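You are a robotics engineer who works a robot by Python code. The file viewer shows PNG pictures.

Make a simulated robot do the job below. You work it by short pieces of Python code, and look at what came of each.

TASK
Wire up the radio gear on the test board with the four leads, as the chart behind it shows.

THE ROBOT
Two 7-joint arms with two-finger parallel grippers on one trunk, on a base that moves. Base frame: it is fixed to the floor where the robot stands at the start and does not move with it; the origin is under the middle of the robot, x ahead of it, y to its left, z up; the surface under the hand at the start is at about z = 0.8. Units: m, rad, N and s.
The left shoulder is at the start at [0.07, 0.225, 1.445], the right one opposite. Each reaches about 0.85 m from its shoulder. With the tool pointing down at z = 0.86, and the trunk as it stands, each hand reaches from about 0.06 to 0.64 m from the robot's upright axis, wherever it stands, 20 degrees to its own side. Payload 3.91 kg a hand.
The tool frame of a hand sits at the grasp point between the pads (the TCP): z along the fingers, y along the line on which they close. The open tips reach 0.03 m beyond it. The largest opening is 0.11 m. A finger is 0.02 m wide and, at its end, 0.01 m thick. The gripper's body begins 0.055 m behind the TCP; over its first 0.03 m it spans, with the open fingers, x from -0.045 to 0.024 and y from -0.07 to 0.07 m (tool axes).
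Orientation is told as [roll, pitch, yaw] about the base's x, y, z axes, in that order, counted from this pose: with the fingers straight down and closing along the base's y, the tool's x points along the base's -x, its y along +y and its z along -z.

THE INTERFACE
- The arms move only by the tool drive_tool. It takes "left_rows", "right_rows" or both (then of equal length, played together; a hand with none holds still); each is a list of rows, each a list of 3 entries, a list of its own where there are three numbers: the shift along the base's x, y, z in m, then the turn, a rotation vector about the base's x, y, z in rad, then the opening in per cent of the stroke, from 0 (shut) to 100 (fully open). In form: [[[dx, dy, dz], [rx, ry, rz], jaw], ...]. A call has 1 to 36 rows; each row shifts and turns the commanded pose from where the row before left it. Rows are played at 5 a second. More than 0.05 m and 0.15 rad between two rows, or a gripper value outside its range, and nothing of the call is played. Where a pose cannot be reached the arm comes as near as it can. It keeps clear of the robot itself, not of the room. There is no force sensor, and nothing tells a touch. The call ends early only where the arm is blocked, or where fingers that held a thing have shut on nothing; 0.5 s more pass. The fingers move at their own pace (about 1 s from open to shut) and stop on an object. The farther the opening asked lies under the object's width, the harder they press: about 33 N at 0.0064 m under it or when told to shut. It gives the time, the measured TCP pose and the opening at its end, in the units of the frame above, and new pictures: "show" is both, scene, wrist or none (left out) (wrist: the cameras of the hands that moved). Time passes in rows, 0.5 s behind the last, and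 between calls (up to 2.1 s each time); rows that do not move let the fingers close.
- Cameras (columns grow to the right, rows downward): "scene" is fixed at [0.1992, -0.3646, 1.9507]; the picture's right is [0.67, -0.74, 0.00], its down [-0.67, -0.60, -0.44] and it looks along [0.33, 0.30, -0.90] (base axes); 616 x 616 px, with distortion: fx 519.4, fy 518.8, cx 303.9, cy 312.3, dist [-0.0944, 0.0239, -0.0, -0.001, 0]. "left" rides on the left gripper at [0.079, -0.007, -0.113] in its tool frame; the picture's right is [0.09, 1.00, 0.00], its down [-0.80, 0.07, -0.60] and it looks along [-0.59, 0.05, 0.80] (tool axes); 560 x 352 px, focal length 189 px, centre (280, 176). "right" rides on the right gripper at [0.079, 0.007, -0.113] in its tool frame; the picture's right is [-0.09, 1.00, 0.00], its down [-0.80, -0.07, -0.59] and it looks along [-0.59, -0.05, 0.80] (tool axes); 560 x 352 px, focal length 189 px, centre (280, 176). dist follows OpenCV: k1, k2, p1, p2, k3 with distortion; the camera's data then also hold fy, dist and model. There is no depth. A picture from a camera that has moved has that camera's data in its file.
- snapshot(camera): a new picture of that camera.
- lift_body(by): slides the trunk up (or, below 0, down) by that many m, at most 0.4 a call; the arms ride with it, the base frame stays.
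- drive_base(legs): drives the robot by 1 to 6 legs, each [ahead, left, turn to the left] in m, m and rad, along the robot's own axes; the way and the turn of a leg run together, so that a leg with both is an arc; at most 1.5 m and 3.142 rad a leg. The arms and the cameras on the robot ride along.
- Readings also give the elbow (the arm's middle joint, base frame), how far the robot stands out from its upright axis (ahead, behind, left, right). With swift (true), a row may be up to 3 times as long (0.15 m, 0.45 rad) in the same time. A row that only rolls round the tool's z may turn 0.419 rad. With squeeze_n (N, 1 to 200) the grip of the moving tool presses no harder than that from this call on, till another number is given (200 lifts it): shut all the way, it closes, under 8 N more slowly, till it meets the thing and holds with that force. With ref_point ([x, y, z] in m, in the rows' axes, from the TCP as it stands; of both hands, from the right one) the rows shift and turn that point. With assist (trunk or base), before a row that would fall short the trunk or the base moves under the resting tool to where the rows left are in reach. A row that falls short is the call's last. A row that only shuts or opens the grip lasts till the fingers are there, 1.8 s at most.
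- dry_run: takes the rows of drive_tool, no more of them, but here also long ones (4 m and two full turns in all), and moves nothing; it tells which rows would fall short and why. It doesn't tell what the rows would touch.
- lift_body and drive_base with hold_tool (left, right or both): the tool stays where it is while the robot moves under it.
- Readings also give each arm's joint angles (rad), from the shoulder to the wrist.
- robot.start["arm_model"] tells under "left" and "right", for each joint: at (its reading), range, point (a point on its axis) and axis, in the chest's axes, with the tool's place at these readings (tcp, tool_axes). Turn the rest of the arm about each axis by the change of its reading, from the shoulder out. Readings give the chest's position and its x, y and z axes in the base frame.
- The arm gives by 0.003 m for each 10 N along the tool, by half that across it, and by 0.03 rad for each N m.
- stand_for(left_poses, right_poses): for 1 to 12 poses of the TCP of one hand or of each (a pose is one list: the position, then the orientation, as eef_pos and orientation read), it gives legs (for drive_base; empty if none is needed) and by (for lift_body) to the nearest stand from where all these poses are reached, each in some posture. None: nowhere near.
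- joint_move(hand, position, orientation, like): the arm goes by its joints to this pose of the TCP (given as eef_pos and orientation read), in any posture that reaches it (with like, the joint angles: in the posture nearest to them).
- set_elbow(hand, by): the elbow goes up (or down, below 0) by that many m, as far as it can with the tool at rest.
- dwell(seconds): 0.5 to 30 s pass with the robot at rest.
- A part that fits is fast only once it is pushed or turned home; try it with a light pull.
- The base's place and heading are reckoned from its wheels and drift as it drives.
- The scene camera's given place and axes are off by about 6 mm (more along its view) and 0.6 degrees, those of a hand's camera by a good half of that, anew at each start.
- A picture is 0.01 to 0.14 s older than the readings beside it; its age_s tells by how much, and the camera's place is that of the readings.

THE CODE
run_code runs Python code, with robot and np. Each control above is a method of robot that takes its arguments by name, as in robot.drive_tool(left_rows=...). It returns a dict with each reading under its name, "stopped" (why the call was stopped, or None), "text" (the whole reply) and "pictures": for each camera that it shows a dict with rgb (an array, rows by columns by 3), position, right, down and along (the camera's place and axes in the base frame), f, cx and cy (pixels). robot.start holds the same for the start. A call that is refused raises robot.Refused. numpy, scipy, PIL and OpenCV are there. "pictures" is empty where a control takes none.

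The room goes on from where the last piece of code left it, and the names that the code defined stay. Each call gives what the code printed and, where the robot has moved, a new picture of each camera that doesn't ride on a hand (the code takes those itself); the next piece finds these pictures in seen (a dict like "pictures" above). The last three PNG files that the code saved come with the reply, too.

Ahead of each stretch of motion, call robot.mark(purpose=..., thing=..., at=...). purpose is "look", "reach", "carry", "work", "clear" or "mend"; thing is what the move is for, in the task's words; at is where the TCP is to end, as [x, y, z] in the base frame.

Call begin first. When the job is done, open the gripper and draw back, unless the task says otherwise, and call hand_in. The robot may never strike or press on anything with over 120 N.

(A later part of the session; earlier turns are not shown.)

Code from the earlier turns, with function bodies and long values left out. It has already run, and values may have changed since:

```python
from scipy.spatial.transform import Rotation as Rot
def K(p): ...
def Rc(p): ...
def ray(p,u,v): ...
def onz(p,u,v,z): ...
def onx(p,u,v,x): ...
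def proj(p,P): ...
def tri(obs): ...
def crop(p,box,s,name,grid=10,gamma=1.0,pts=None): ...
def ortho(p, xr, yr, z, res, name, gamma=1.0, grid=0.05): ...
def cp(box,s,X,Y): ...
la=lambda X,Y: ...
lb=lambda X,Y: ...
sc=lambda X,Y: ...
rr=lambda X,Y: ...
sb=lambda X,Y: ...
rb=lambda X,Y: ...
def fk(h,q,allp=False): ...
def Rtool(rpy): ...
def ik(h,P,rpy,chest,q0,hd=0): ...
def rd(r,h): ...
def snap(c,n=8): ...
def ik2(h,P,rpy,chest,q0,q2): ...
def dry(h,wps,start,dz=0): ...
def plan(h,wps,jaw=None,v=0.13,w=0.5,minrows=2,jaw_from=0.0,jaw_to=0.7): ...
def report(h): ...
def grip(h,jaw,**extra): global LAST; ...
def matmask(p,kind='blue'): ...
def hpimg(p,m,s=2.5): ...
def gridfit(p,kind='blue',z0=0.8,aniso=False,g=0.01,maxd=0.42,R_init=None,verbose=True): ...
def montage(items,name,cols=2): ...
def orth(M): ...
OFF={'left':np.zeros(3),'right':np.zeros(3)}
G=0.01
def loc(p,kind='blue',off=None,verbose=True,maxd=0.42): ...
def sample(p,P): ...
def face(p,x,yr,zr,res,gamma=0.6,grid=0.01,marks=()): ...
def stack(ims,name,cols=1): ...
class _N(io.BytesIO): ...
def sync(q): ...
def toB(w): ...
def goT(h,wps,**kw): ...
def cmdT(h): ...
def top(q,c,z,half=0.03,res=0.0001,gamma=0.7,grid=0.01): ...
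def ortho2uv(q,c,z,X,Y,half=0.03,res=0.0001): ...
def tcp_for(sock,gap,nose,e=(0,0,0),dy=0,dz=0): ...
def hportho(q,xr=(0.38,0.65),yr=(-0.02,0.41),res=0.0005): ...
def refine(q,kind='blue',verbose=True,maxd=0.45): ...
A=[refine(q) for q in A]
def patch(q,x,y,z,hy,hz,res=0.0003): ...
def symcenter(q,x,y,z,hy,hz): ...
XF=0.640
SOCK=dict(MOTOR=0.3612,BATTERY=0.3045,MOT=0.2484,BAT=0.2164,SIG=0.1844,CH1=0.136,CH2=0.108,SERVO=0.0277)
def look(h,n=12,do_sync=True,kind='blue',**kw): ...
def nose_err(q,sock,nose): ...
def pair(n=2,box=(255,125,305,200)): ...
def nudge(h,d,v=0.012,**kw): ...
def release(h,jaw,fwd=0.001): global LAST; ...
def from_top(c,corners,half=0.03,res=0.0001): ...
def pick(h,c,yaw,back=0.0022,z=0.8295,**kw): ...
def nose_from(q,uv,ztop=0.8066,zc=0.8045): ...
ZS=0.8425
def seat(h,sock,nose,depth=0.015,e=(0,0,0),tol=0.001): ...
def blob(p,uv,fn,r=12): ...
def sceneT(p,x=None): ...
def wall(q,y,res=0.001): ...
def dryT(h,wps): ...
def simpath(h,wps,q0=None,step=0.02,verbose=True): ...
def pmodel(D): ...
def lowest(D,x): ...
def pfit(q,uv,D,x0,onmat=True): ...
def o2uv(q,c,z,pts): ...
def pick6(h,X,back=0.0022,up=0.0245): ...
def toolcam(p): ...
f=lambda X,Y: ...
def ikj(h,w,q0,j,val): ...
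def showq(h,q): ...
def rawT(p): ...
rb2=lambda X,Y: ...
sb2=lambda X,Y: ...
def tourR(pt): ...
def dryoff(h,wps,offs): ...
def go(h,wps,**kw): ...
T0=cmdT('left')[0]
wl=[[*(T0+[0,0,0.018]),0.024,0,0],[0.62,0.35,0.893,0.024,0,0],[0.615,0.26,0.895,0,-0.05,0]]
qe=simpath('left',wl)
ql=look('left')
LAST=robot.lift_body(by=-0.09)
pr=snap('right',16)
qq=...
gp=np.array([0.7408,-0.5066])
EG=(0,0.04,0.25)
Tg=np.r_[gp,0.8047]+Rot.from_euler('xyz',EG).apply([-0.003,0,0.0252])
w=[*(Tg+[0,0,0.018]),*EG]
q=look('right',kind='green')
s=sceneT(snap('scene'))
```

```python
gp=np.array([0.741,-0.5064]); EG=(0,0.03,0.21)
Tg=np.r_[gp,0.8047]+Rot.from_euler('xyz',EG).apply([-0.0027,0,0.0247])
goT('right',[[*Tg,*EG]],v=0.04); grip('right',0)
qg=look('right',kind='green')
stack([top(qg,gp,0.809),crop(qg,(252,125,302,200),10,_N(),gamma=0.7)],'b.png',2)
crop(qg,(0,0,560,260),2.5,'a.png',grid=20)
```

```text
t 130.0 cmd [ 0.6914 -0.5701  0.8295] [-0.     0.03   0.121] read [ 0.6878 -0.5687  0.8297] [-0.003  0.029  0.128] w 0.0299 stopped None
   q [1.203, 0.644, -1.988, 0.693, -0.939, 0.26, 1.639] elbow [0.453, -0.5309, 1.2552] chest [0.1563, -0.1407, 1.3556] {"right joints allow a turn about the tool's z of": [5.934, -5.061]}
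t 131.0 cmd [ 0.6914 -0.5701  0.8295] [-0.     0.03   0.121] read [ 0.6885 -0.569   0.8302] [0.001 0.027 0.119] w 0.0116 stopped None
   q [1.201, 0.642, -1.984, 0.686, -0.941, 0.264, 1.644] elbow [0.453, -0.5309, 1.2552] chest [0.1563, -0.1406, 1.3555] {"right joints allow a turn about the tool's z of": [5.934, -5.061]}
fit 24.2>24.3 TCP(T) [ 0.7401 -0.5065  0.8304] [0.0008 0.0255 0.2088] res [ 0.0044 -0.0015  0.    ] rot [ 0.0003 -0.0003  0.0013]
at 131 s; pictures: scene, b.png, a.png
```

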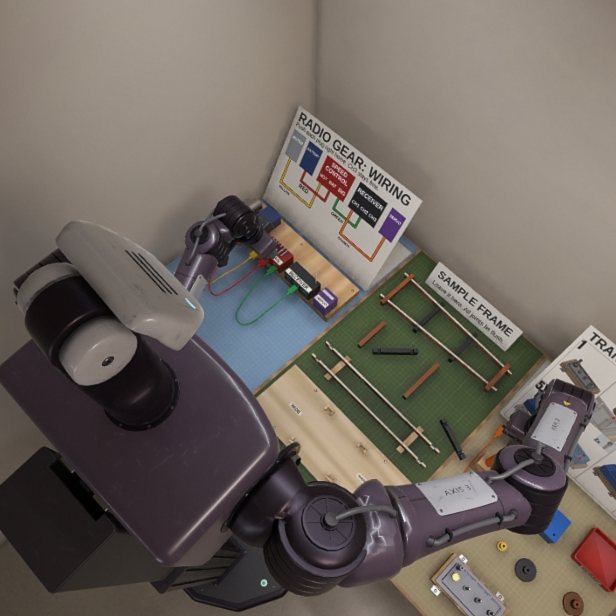

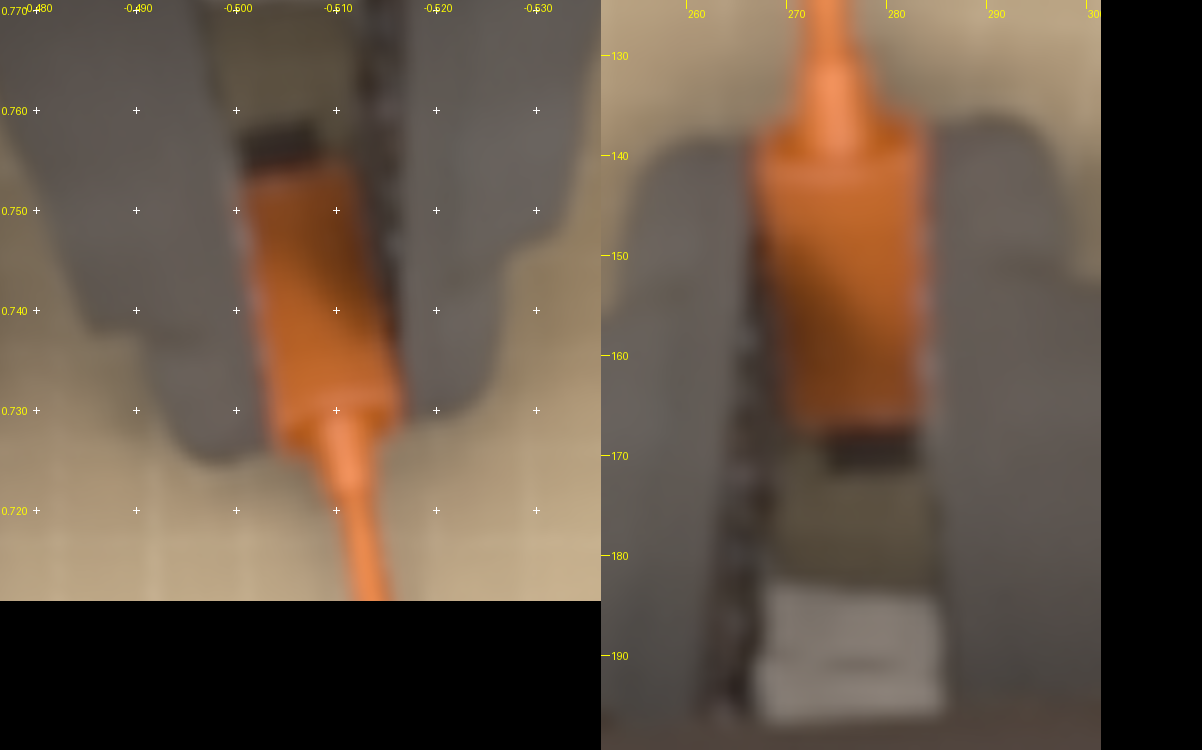

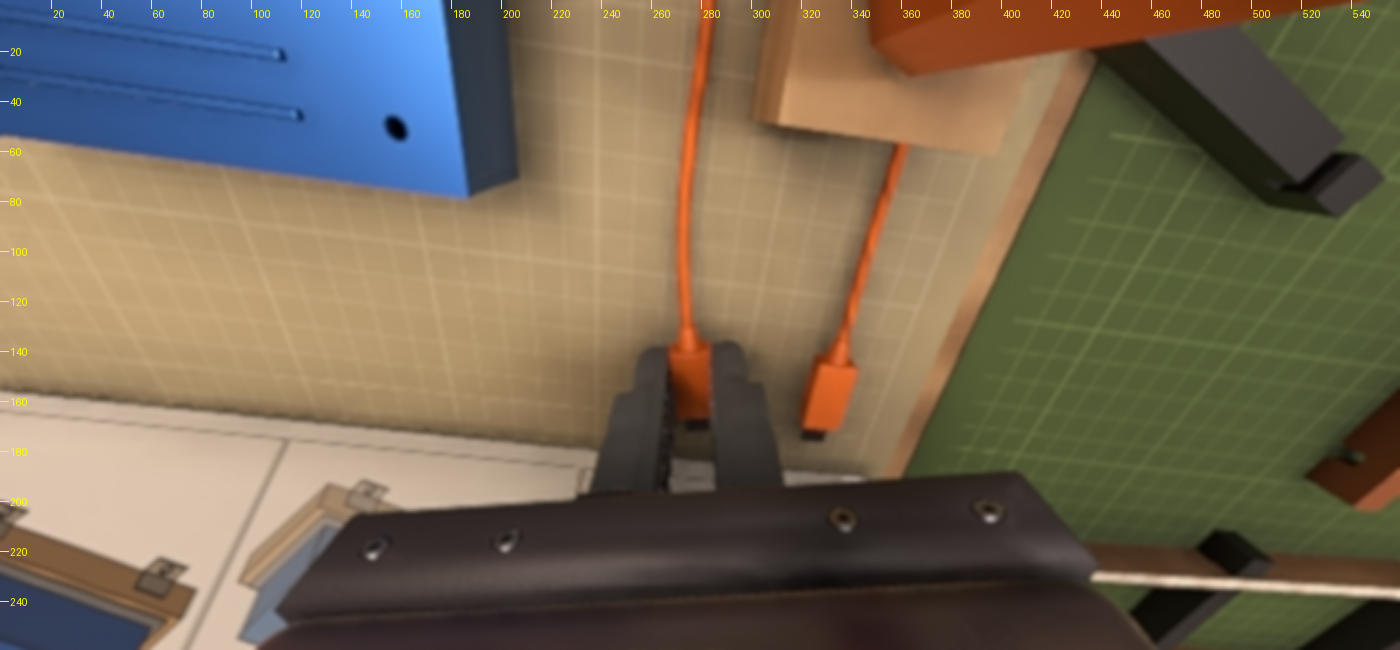

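```python
qO=qg; NOSE=nose_from(qg,(278.5,171.7),0.8068,0.8047); EO=(0,0.0255,0)
wps=[[0.732,-0.515,0.885,0,0.03,0.25],[0.70,-0.532,0.96,0,-0.05,0.25],[0.65,-0.532,1.015,0,-0.25,0.25],[0.625,-0.505,1.06,0,-0.45,0.25]]
qe=simpath('right',wps)
simpath('right',[[0.635,-0.455,1.12,0,-0.6,0.25],[0.69,-0.435,1.18,0,-0.7,0.25],[0.68,-0.40,1.21,0,-0.7,0.3],[0.60,-0.2,1.21,0,-0.7,0.6],[0.54,-0.02,1.2,0,-0.7,0.8]],qe)
robot.mark(purpose='carry',thing='orange lead to the test board',at=toB(tcp_for('SERVO',0.004,NOSE,EO)[:3]))
goT('right',wps[:2],v=0.08); goT('right',wps[2:],v=0.08)
s=sceneT(snap('scene')); crop(s,(420,370,616,560),6,'c.png',gamma=0.7)
pr=snap('right'); crop(pr,(0,0,560,260),2.5,'a.png',grid=20)
```

```text
nose in tool [-0.0206 -0.0015  0.0252]
[ 0.732 -0.515  0.885  0.     0.03   0.25 ] [ 1.33  0.76 -1.98  0.87 -1.03  0.22  1.61] 0.0 elbow [ 0.49 -0.52  1.29] j5 [ 0.735 -0.497  1.148]
[ 0.7   -0.532  0.96   0.    -0.05   0.25 ] [ 1.5   1.09 -1.93  1.3  -1.1   0.07  1.65] 0.0 elbow [ 0.43 -0.59  1.34] j5 [ 0.685 -0.53   1.224]
[ 0.65  -0.532  1.015  0.    -0.25   0.25 ] [ 1.59  1.47 -1.87  1.75 -1.04 -0.07  1.67] 0.0 elbow [ 0.33 -0.64  1.35] j5 [ 0.588 -0.554  1.272]
[ 0.625 -0.505  1.06   0.    -0.45   0.25 ] [ 1.63  1.71 -1.83  2.05 -0.95 -0.16  1.68] 0.0 elbow [ 0.26 -0.64  1.35] j5 [ 0.518 -0.545  1.298]
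[ 0.635 -0.455  1.12   0.    -0.6    0.25 ] [ 1.65  1.74 -1.71  2.22 -0.95 -0.22  1.82] 0.0 elbow [ 0.25 -0.64  1.35] j5 [ 0.498 -0.506  1.339]
[ 0.69  -0.435  1.18   0.    -0.7    0.25 ] [ 1.73  1.59 -1.62  2.13 -1.01 -0.2   1.9 ] 0.0 elbow [ 0.29 -0.64  1.36] j5 [ 0.533 -0.49   1.385]
[ 0.68 -0.4   1.21  0.   -0.7   0.3 ] [ 1.78  1.53 -1.56  2.2  -1.11 -0.17  2.  ] 0.0 elbow [ 0.31 -0.64  1.36] j5 [ 0.525 -0.46   1.415]
[ 0.6  -0.2   1.21  0.   -0.7   0.6 ] [ 1.81  1.06 -1.54  2.44 -1.19 -0.28  2.43] 0.0 elbow [ 0.43 -0.58  1.4 ] j5 [ 0.478 -0.3    1.42 ]
[ 0.54 -0.02  1.2   0.   -0.7   0.8 ] [ 1.82  0.35 -1.56  2.23 -1.23 -0.4   2.73] 0.0 elbow [ 0.54 -0.4   1.43] j5 [ 0.446 -0.133  1.415]
t 133.5 cmd [ 0.6502 -0.5918  0.96  ] [ 0.    -0.05   0.161] read [ 0.6462 -0.5911  0.9581] [-0.004 -0.041  0.168] w 0.0116 stopped None
   q [1.511, 1.112, -1.941, 1.346, -1.108, 0.058, 1.658] elbow [0.3732, -0.6246, 1.3376] chest [0.158, -0.1419, 1.3548] {"right joints allow a turn about the tool's z of": [1.396, -4.887]}
t 136.1 cmd [ 0.5779 -0.5583  1.06  ] [ 0.    -0.45   0.161] read [ 0.5739 -0.557   1.0578] [-0.004 -0.446  0.163] w 0.0116 stopped None
   q [1.696, 1.749, -1.89, 2.084, -0.962, -0.185, 1.672] elbow [0.1908, -0.6626, 1.3439] chest [0.1561, -0.1414, 1.3554] {"right joints allow a turn about the tool's z of": [1.222, -4.712]}
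at 137 s; pictures: scene, c.png, a.png
```

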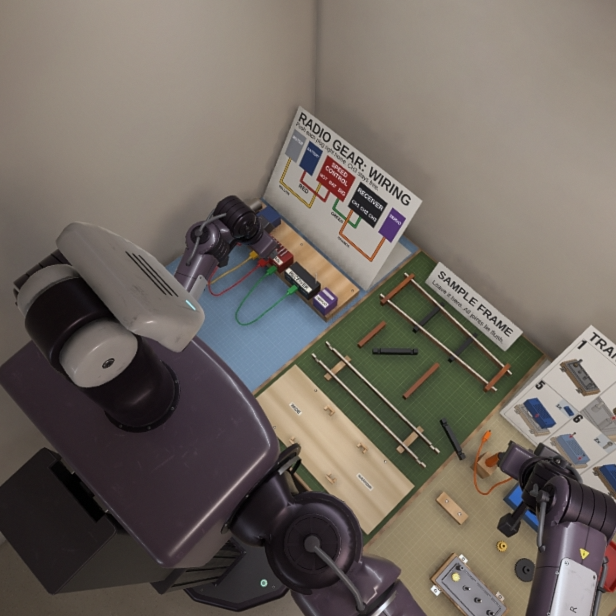

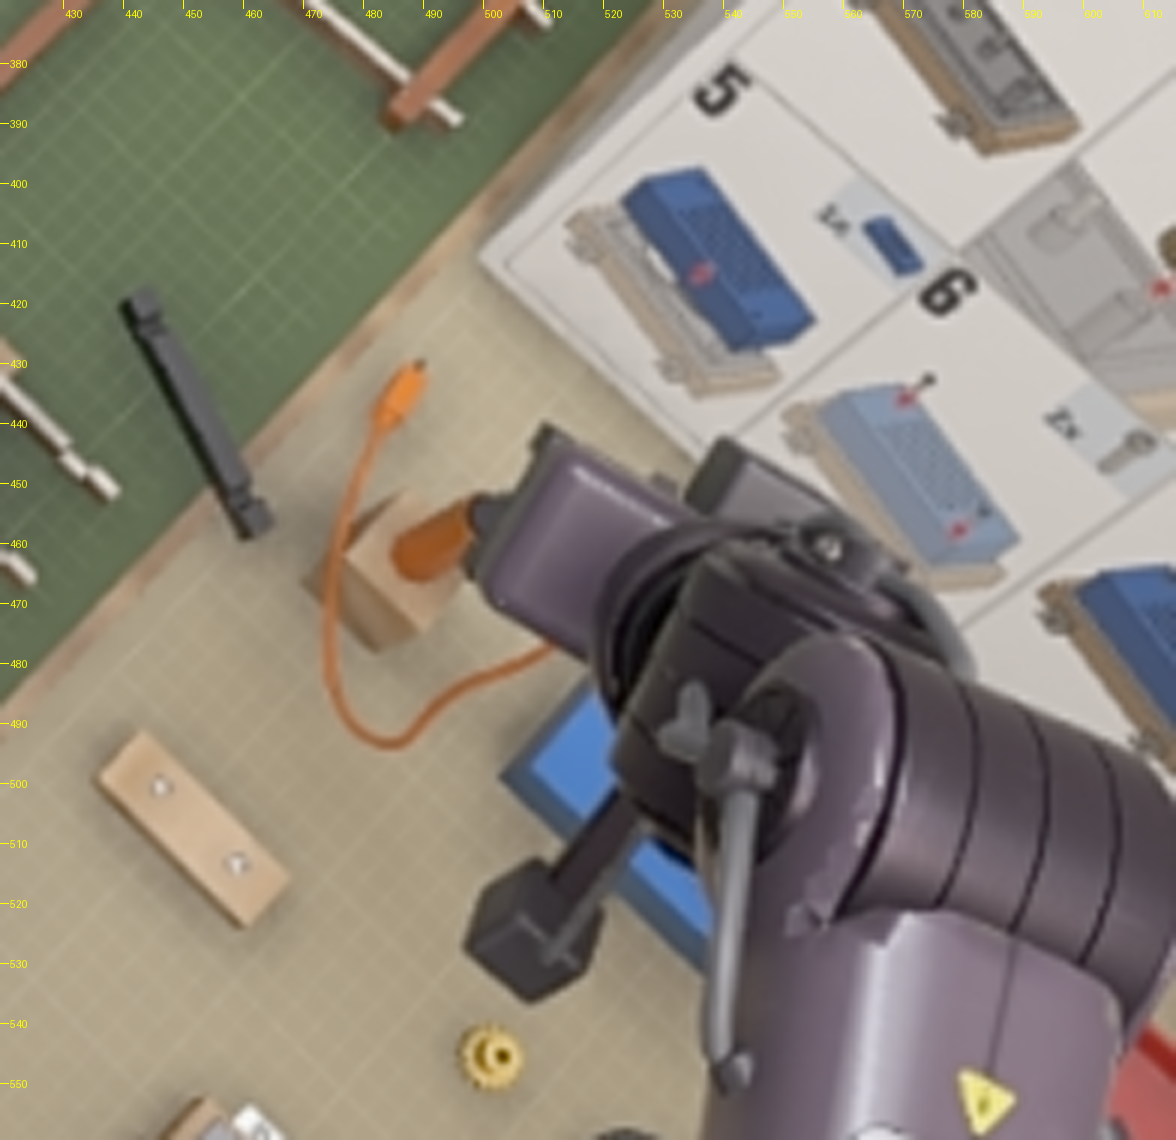

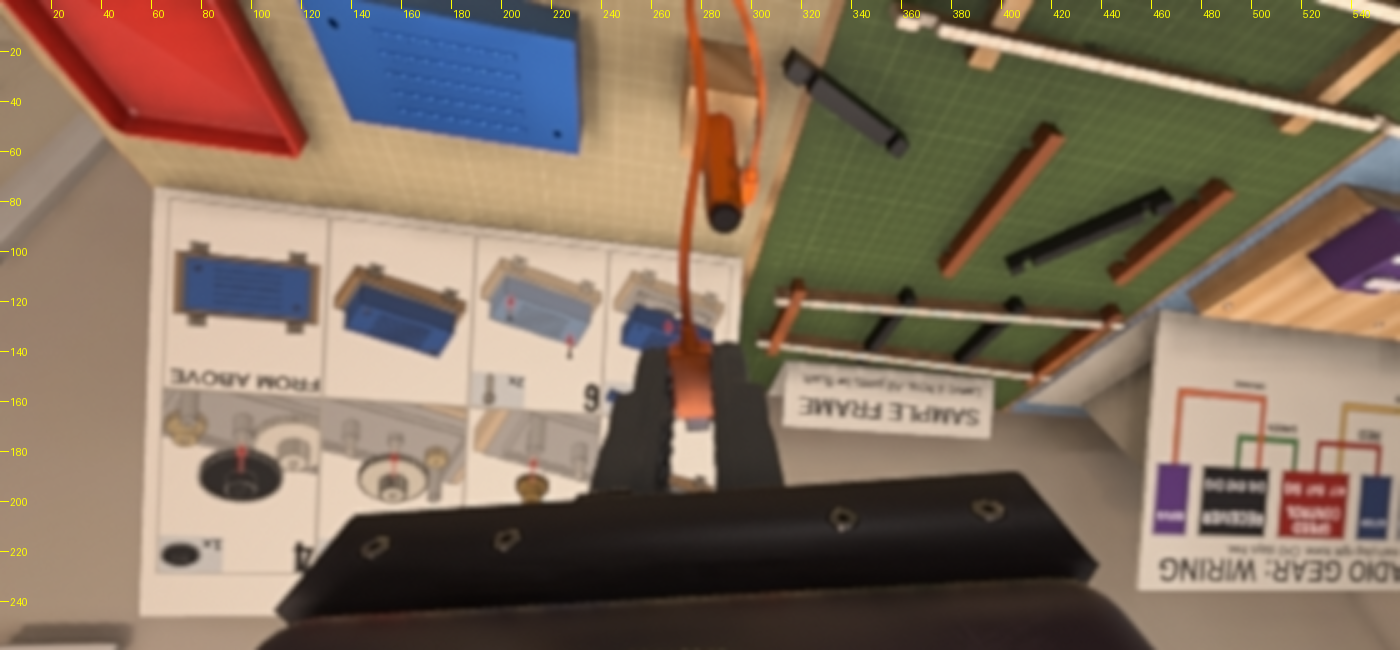

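```python
wps=[[0.645,-0.465,1.105,0,-0.55,0.25],[0.685,-0.44,1.16,0,-0.6,0.25],[0.68,-0.40,1.20,0,-0.65,0.3]]
simpath('right',wps)
goT('right',wps,v=0.07)
s=sceneT(snap('scene')); crop(s,(380,330,600,540),6,'c.png',gamma=0.7)
pr=rawT(snap('right')); crop(pr,(0,0,560,260),2.5,'a.png',grid=20)
pl=rawT(snap('left')); crop(pl,(0,0,560,260),2.5,'b.png',grid=20)
```

```text
[ 0.645 -0.465  1.105  0.    -0.55   0.25 ] [ 1.75  1.68 -1.83  2.14 -0.98 -0.21  1.8 ] 0.0 elbow [ 0.27 -0.65  1.35] j5 [ 0.518 -0.513  1.331]
[ 0.685 -0.44   1.16   0.    -0.6    0.25 ] [ 1.83  1.54 -1.75  2.09 -1.08 -0.17  1.92] 0.0 elbow [ 0.31 -0.64  1.36] j5 [ 0.547 -0.488  1.38 ]
[ 0.68 -0.4   1.2   0.   -0.65  0.3 ] [ 1.89  1.5  -1.69  2.17 -1.14 -0.16  2.01] 0.0 elbow [ 0.32 -0.64  1.37] j5 [ 0.534 -0.456  1.413]
t 140.3 cmd [ 0.642  -0.4585  1.2   ] [ 0.    -0.65   0.211] read [ 0.6377 -0.4592  1.1976] [-0.007 -0.645  0.214] w 0.0116 stopped None
   q [1.834, 1.52, -1.618, 2.206, -1.162, -0.161, 2.025] elbow [0.2555, -0.6634, 1.3607] chest [0.1564, -0.141, 1.3554] {"right joints allow a turn about the tool's z of": [0.873, -4.887]}
at 143 s; pictures: scene, c.png, a.png, b.png
```

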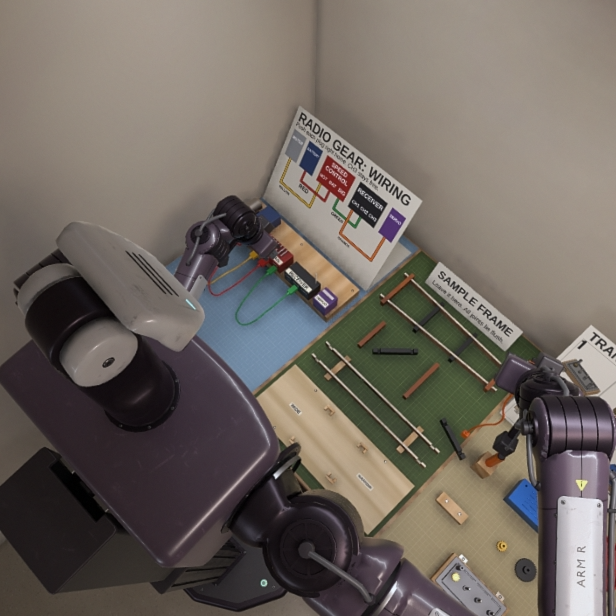

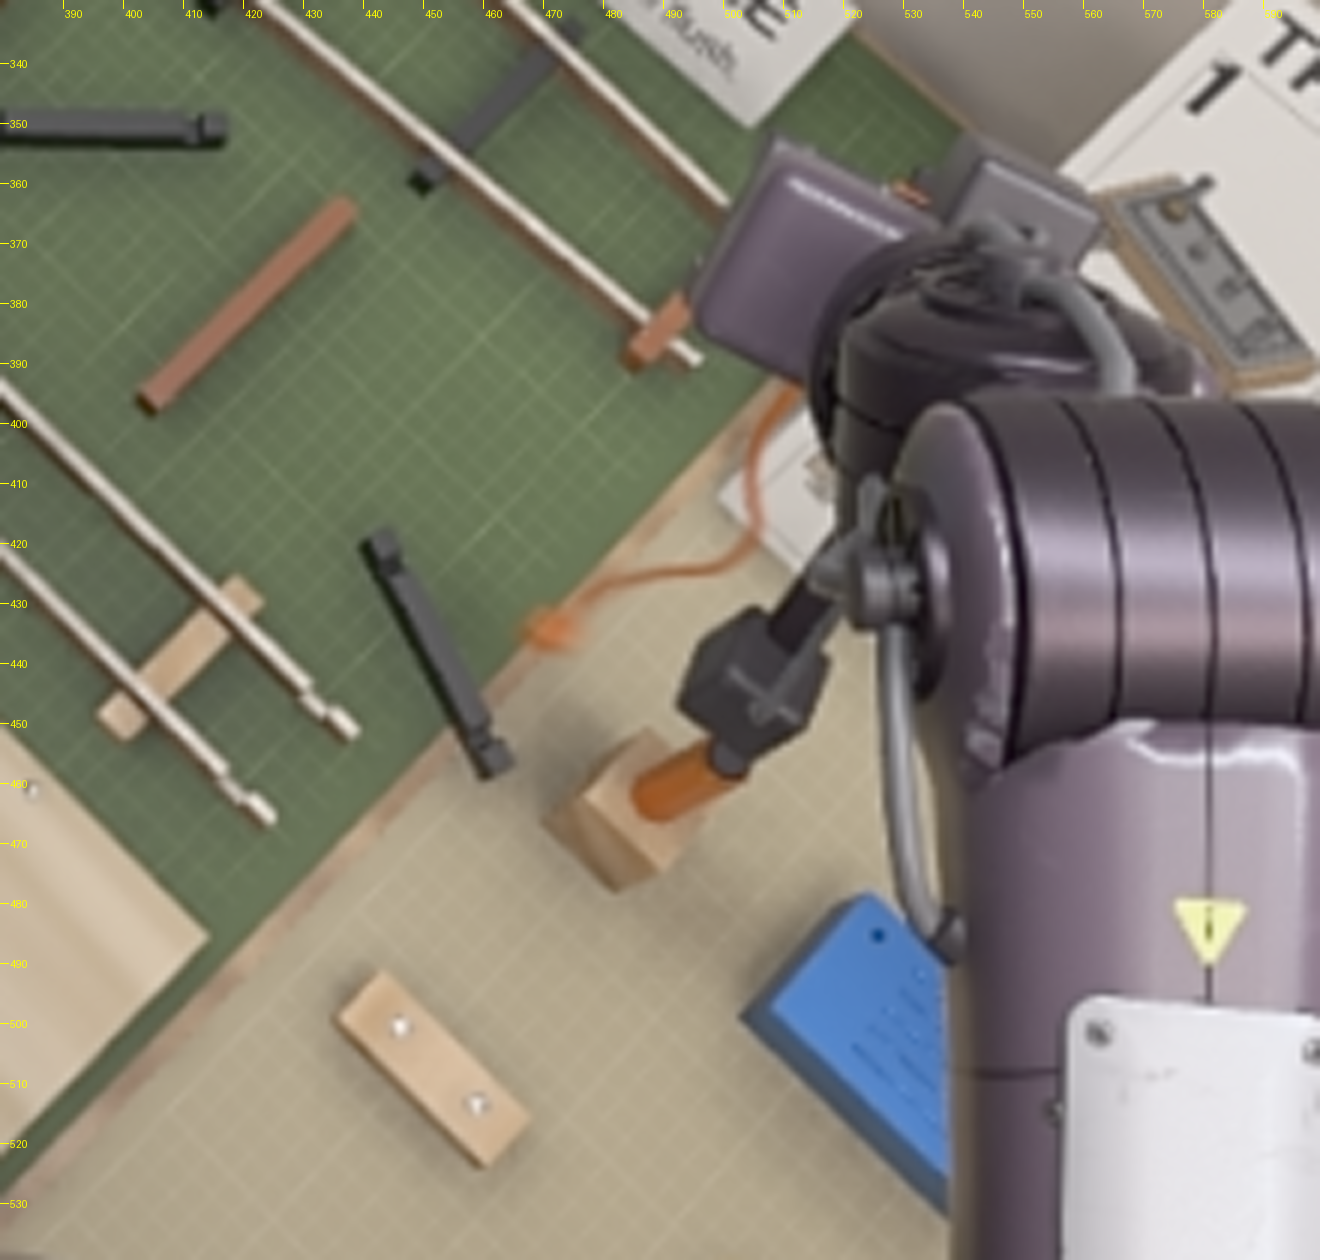

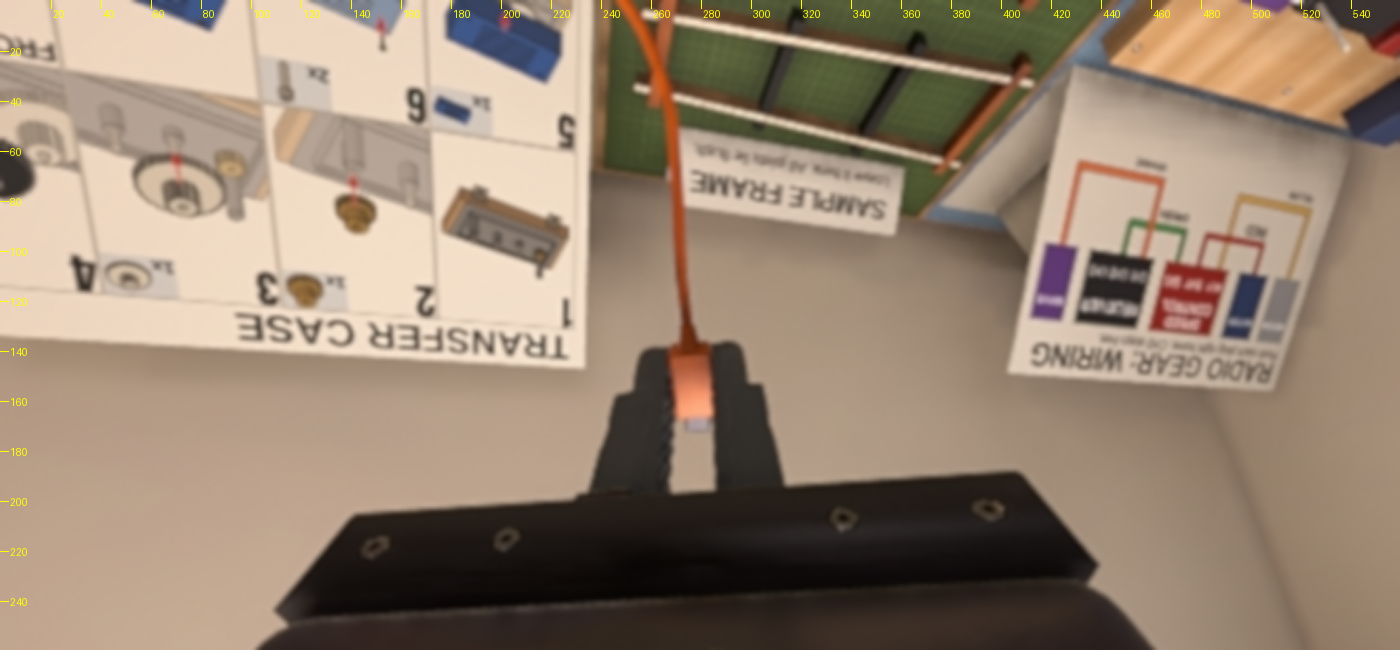

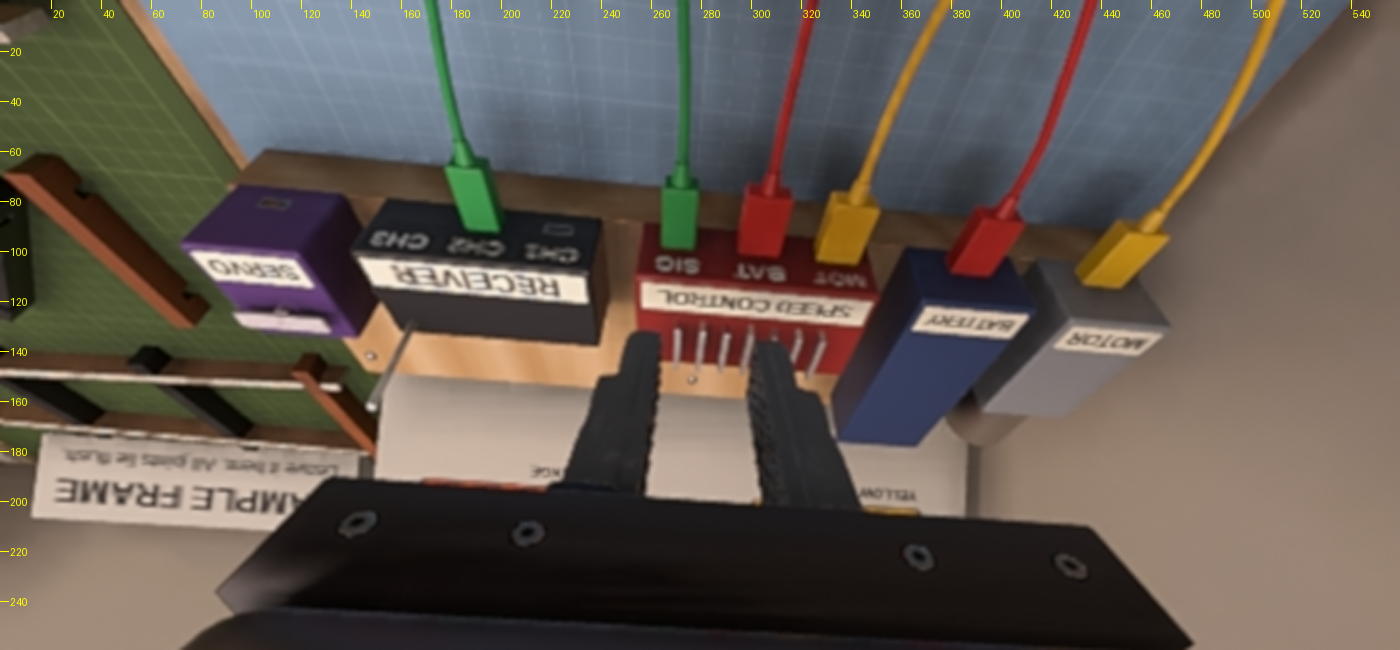

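```python
s1=s; print('free plug ray',[onz(s1,*cp((380,330),6,550,632),z).round(3) for z in (0.86,0.88,0.9)], pr['T'])
robot.mark(purpose='carry',thing='orange lead to the test board',at=toB(tcp_for('SERVO',0.004,NOSE,EO)[:3]))
LAST=robot.drive_base(legs=[[0.01,0.115,0.0]]); print(LAST['text'])
```

```text
free plug ray [array([ 0.666, -0.422,  0.86 ]), array([ 0.658, -0.42 ,  0.88 ]), array([ 0.65 , -0.419,  0.9  ])] [ 0.67769021 -0.39998024  1.19665605]
time_s: 144.9
left_eef_pos: [0.6476, 0.2579, 0.9395]
left_orientation: [0.005, -0.358, -0.089]
left_width: 0.0268
left_joint angles: [-0.04, -0.12, 0.328, 1.874, -0.414, -1.461, -0.019]
left_elbow: [0.2385, 0.1693, 1.0579]
right_eef_pos: [0.6471, -0.3418, 1.1988]
right_orientation: [-0.006, -0.643, 0.216]
right_width: 0.0116
right_joint angles: [1.834, 1.52, -1.618, 2.206, -1.162, -0.161, 2.025]
right_elbow: [0.2676, -0.5471, 1.3639]
trunk travel left (down, up): [-0.85, 0.09]
robot x, y, heading: [0.1629, -0.0225, -0.002]
stands out: [0.513, 0.265, 0.343, 0.591]
chest position: [0.1667, -0.0244, 1.3559]
chest axes: [[1.0, 0.0, -0.0029], [0.0, 1.0, 0.0001], [0.0029, -0.0001, 1.0]]
at 145 s; pictures: scene
```

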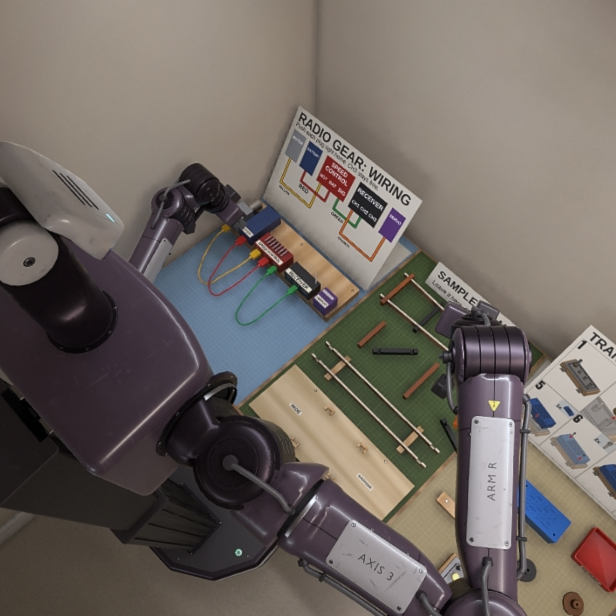

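```python
ql=look('left')
print(symcenter(ql,0.640,0.136,0.8425,0.009,0.006))
face(ql,XF,(0.0,0.39),(0.79,0.88),0.00026,gamma=0.6,marks=[(y,ZS) for y in SOCK.values()]).save('a.png')
sync(rawT(snap('right',1))); print(cmdT('right'))
for e in ([0,-0.5,0.9],[0.3,-0.5,0.6],[0.3,-0.3,0.7]):
    wps=[[0.58,-0.08,1.2,e[0]/2,-0.6,0.6],[0.475,0.14,1.18,*e],[0.475,0.14,1.12,*e],[0.49,0.09,1.04,e[0]*.6,e[1]*.7,0.6],[0.54,0.045,0.94,0,-0.15,0.25],[0.61,0.029,0.868,0,0.025,0]]
    print(e); simpath('right',wps); print(dryT('right',wps))
```

```text
fit 9.6>10.0 TCP(T) [0.6149 0.3101 0.9391] [ 6.100e-03 -3.483e-01  1.000e-04] res [-0.0075 -0.0041 -0.0002] rot [ 0.0004  0.0085 -0.0005]
(array([0.64      , 0.13221213, 0.83582575]), np.float64(2.348766803741455))
(array([ 0.67798074, -0.28390391,  1.19624777]), array([-0.00557583, -0.6428531 ,  0.30475321]))
[0, -0.5, 0.9]
[ 0.58 -0.08  1.2   0.   -0.6   0.6 ] [ 1.87  0.98 -1.58  2.45 -1.26 -0.2   2.54] 0.0 elbow [ 0.45 -0.45  1.41] j5 [ 0.47  -0.165  1.424]
[ 0.475  0.14   1.18   0.    -0.5    0.9  ] [ 1.88  0.08 -1.56  2.12 -1.28 -0.19  2.83] 0.0 elbow [ 0.54 -0.21  1.45] j5 [0.407 0.048 1.418]
[ 0.475  0.14   1.12   0.    -0.5    0.9  ] [ 1.78  0.05 -1.7   2.1  -1.19 -0.35  2.79] 0.0 elbow [ 0.54 -0.2   1.42] j5 [0.417 0.053 1.36 ]
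[ 0.49  0.09  1.04  0.   -0.35  0.6 ] [ 1.51  0.09 -1.75  2.01 -1.36 -0.47  2.95] 0.0 elbow [ 0.55 -0.21  1.34] j5 [0.447 0.053 1.293]
[ 0.54   0.045  0.94   0.    -0.15   0.25 ] [ 1.34  0.18 -1.85  1.71 -1.24 -0.41  2.92] 0.0 elbow [ 0.54 -0.24  1.28] j5 [0.532 0.036 1.2  ]
[0.61  0.029 0.868 0.    0.025 0.   ] [ 1.23  0.11 -1.86  1.2  -1.15 -0.17  2.75] 0.0 elbow [ 0.53 -0.22  1.25] j5 [0.629 0.024 1.131]
every row is in reach
[0.3, -0.5, 0.6]
[ 0.58 -0.08  1.2   0.15 -0.6   0.6 ] [ 1.83  1.12 -1.58  2.42 -1.11 -0.08  2.36] 0.0 elbow [ 0.42 -0.47  1.4 ] j5 [ 0.486 -0.197  1.418]
[ 0.475  0.14   1.18   0.3   -0.5    0.6  ] [ 1.8   0.23 -1.56  2.18 -1.12 -0.23  2.95] 0.0 elbow [ 0.54 -0.25  1.43] j5 [0.434 0.014 1.408]
[ 0.475  0.14   1.12   0.3   -0.5    0.6  ] [ 1.69  0.21 -1.7   2.16 -1.02 -0.38  2.86] 0.0 elbow [ 0.55 -0.24  1.39] j5 [0.445 0.017 1.348]
[ 0.49  0.09  1.04  0.18 -0.35  0.6 ] [ 1.61  0.24 -1.86  2.09 -1.02 -0.38  2.79] 0.0 elbow [ 0.55 -0.25  1.36] j5 [0.47  0.009 1.287]
[ 0.54   0.045  0.94   0.    -0.15   0.25 ] [ 1.41  0.16 -1.92  1.72 -1.19 -0.36  2.95] 0.0 elbow [ 0.55 -0.23  1.3 ] j5 [0.528 0.037 1.201]
[0.61  0.029 0.868 0.    0.025 0.   ] [ 1.28  0.1  -1.94  1.21 -1.11 -0.11  2.8 ] 0.0 elbow [ 0.54 -0.21  1.26] j5 [0.625 0.026 1.132]
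every row is in reach
[0.3, -0.3, 0.7]
[ 0.58 -0.08  1.2   0.15 -0.6   0.6 ] [ 1.83  1.12 -1.58  2.42 -1.11 -0.08  2.36] 0.0 elbow [ 0.42 -0.47  1.4 ] j5 [ 0.486 -0.197  1.418]
[ 0.475  0.14   1.18   0.3   -0.3    0.7  ] [ 1.81  0.21 -1.55  2.04 -1.15  0.06  2.81] 0.0 elbow [ 0.54 -0.24  1.43] j5 [0.464 0.03  1.421]
[ 0.475  0.14   1.12   0.3   -0.3    0.7  ] [ 1.71  0.19 -1.67  2.03 -1.06 -0.08  2.75] 0.0 elbow [ 0.55 -0.24  1.4 ] j5 [0.474 0.034 1.363]
[ 0.49  0.09  1.04  0.18 -0.21  0.6 ] [ 1.62  0.21 -1.83  2.   -1.08 -0.2   2.79] 0.0 elbow [ 0.55 -0.24  1.37] j5 [0.486 0.024 1.296]
[ 0.54   0.045  0.94   0.    -0.15   0.25 ] [ 1.41  0.16 -1.92  1.72 -1.19 -0.36  2.95] 0.0 elbow [ 0.55 -0.23  1.3 ] j5 [0.528 0.037 1.201]
[0.61  0.029 0.868 0.    0.025 0.   ] [ 1.28  0.1  -1.94  1.21 -1.11 -0.11  2.8 ] 0.0 elbow [ 0.54 -0.21  1.26] j5 [0.625 0.026 1.132]
every row is in reach
at 150 s; pictures: scene, a.png
```

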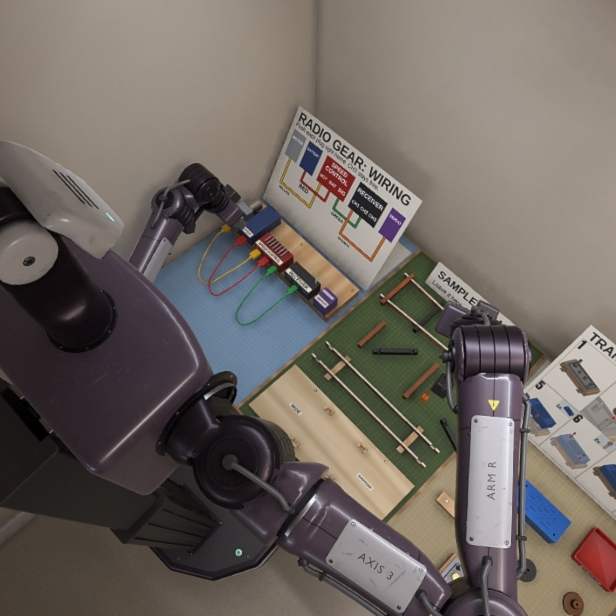

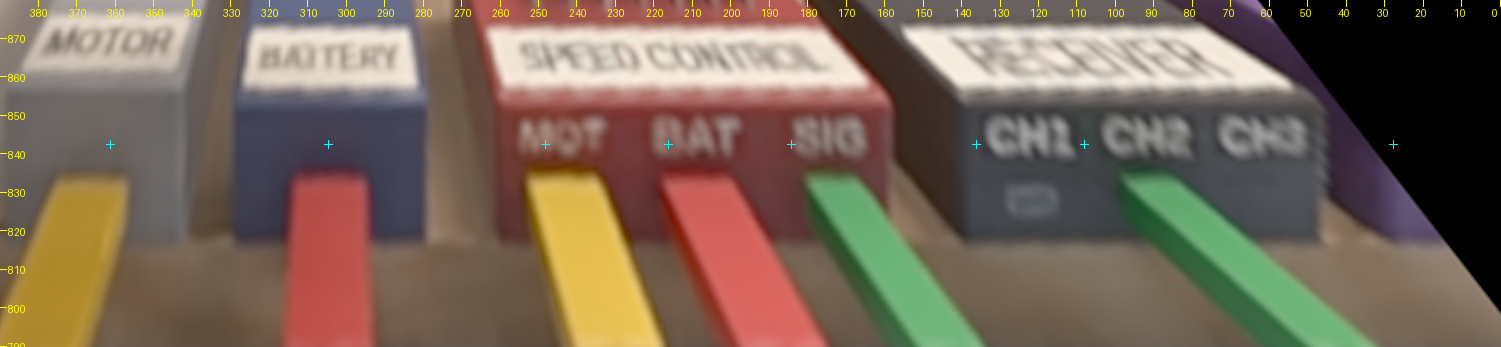

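```python
def look(h,n=12,do_sync=True,kind='blue',**kw):
    q=refine(loc(snap(h,n),kind=kind,verbose=False,**kw),kind,verbose=False)
    d=np.r_[np.round((q['res']-OFF[h])[:2]/G)*G,0]
    q['position']=q['position']-d; q['T']=q['T']-d; q['res']=q['res']-d
    print('TCP(T)',q['T'].round(4),q['e'].round(4),'res',q['res'].round(4),'rot',q['rot'].round(4)); A.append(q)
    if do_sync: sync(q)
    return q
OFF['left']=np.array([0.002,-0.004,0]); OFF['right']=np.array([0.003,-0.003,0])
ql=look('left'); print(symcenter(ql,0.640,0.136,0.8425,0.009,0.006))
goT('right',[[0.58,-0.08,1.205,0.15,-0.5,0.55],[0.475,0.135,1.18,0.3,-0.3,0.7]],v=0.10)
s=sceneT(snap('scene')); crop(s,(170,200,400,420),6,'c.png',gamma=0.7)
pr=rawT(snap('right')); crop(pr,(0,0,560,260),2.5,'a.png',grid=20)
```

```text
TCP(T) [0.6249 0.3101 0.9391] [ 6.000e-03 -3.479e-01  1.000e-04] res [ 0.0025 -0.0041 -0.0002] rot [ 0.0004  0.009  -0.0005]
(array([0.64      , 0.13618139, 0.84268625]), np.float64(0.057357482612133026))
t 155.6 cmd [0.4851 0.0925 1.18  ] [ 0.3   -0.3    0.612] read [0.4836 0.0945 1.1808] [ 0.299 -0.302  0.609] w 0.0116 stopped None
   q [1.82, 0.216, -1.534, 2.077, -1.154, 0.052, 2.845] elbow [0.5213, -0.2945, 1.4303] chest [0.1671, -0.0223, 1.3549] {"right joints allow a turn about the tool's z of": [0.175, -6.283]}
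at 159 s; pictures: scene, c.png, a.png
```

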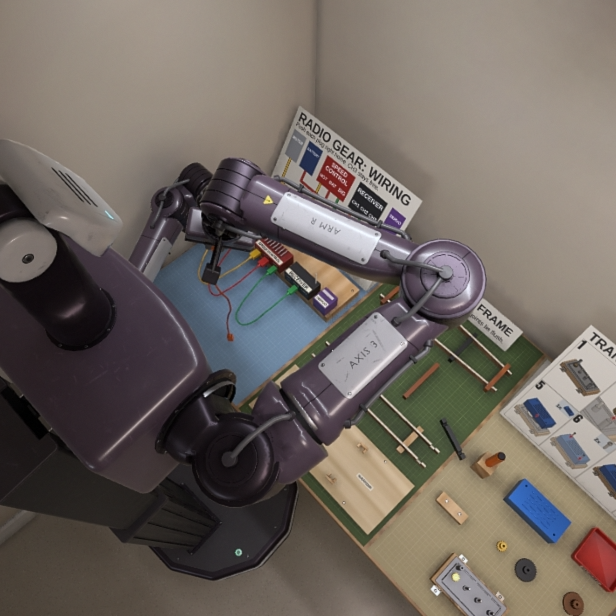

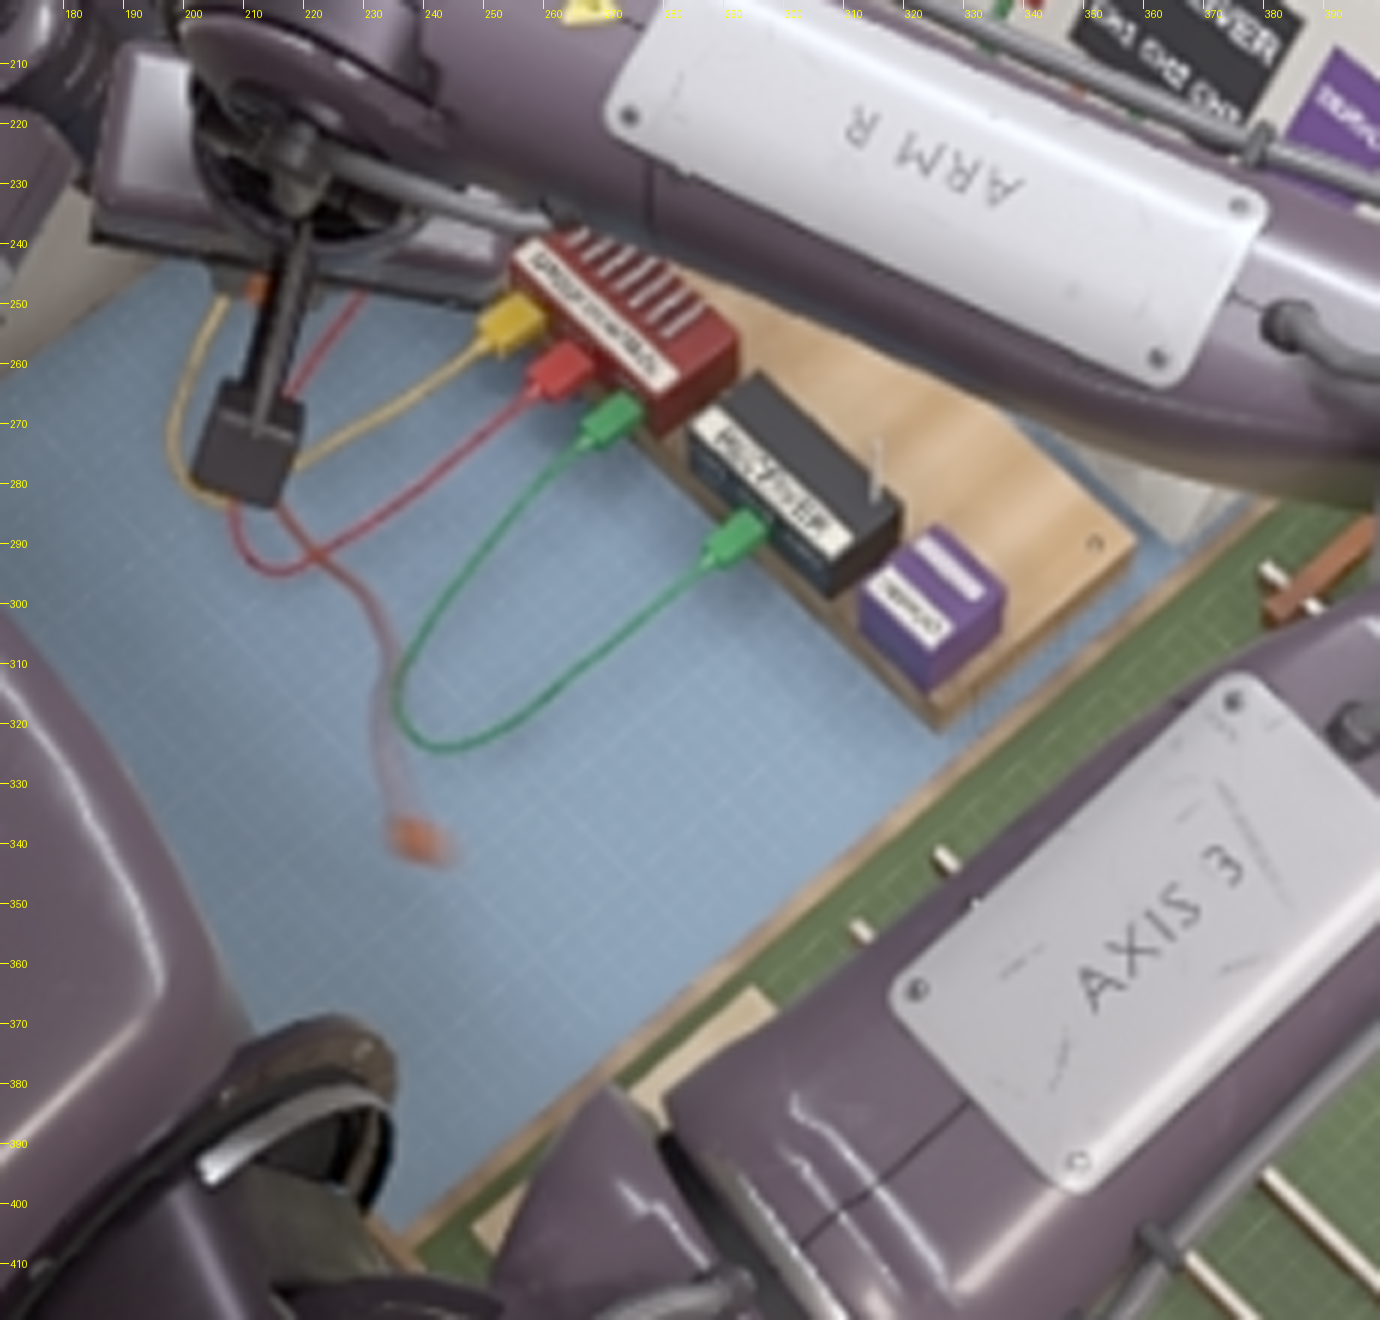

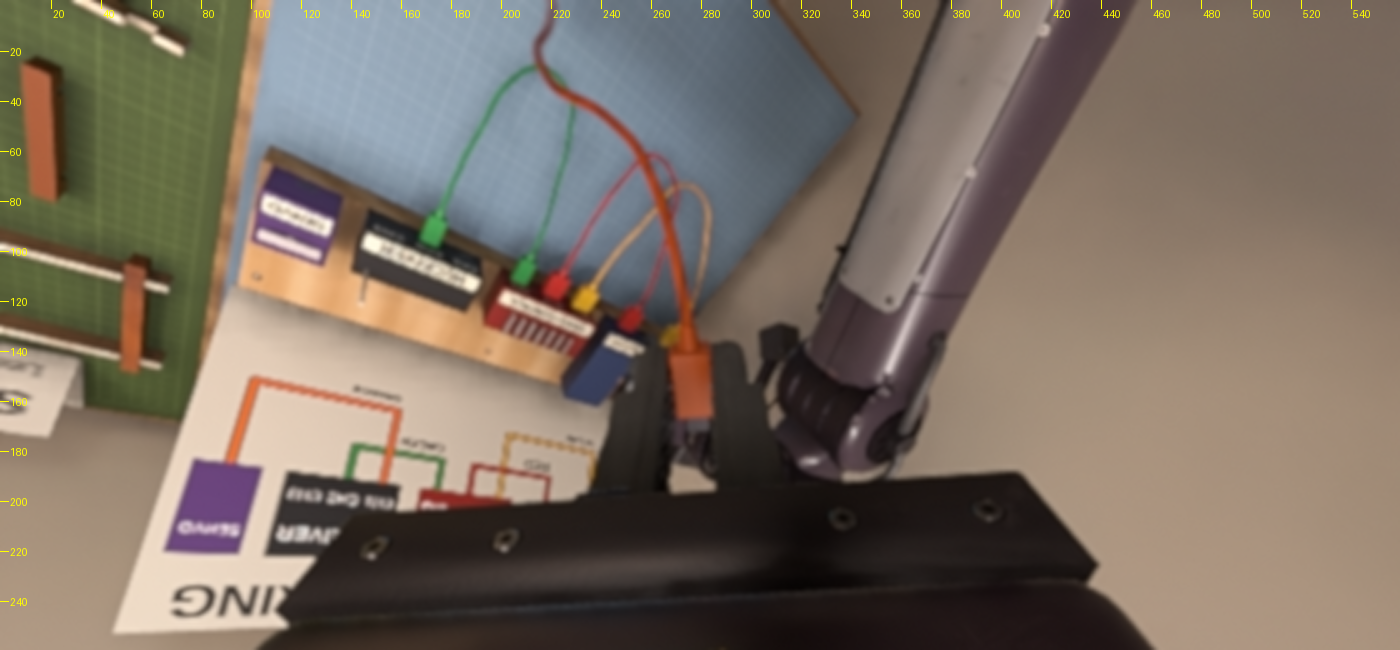

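```python
wps=[[0.478,0.148,1.125,0.3,-0.3,0.7],[0.482,0.135,1.09,0.27,-0.28,0.68]]
simpath('right',wps)
goT('right',wps,v=0.05)
s=sceneT(snap('scene',3)); crop(s,(190,240,330,380),8,'c.png',gamma=0.8)
pr=rawT(snap('right',3)); crop(pr,(0,0,560,260),2.5,'a.png',grid=20)
```

```text
[ 0.478  0.148  1.125  0.3   -0.3    0.7  ] [ 1.72  0.18 -1.66  2.01 -1.07 -0.06  2.75] 0.0 elbow [ 0.55 -0.23  1.4 ] j5 [0.476 0.041 1.367]
[ 0.482  0.135  1.09   0.27  -0.28   0.68 ] [ 1.67  0.18 -1.73  2.   -1.05 -0.12  2.74] 0.0 elbow [ 0.55 -0.23  1.38] j5 [0.481 0.039 1.336]
t 161.6 cmd [0.492  0.0919 1.09  ] [ 0.27  -0.28   0.592] read [0.4893 0.0941 1.0892] [ 0.27  -0.282  0.59 ] w 0.0116 stopped None
   q [1.679, 0.168, -1.724, 2.016, -1.054, -0.14, 2.765] elbow [0.5305, -0.2813, 1.3846] chest [0.1672, -0.0223, 1.3546] {"right joints allow a turn about the tool's z of": [0.349, -5.061]}
at 162 s; pictures: scene, c.png, a.png
```

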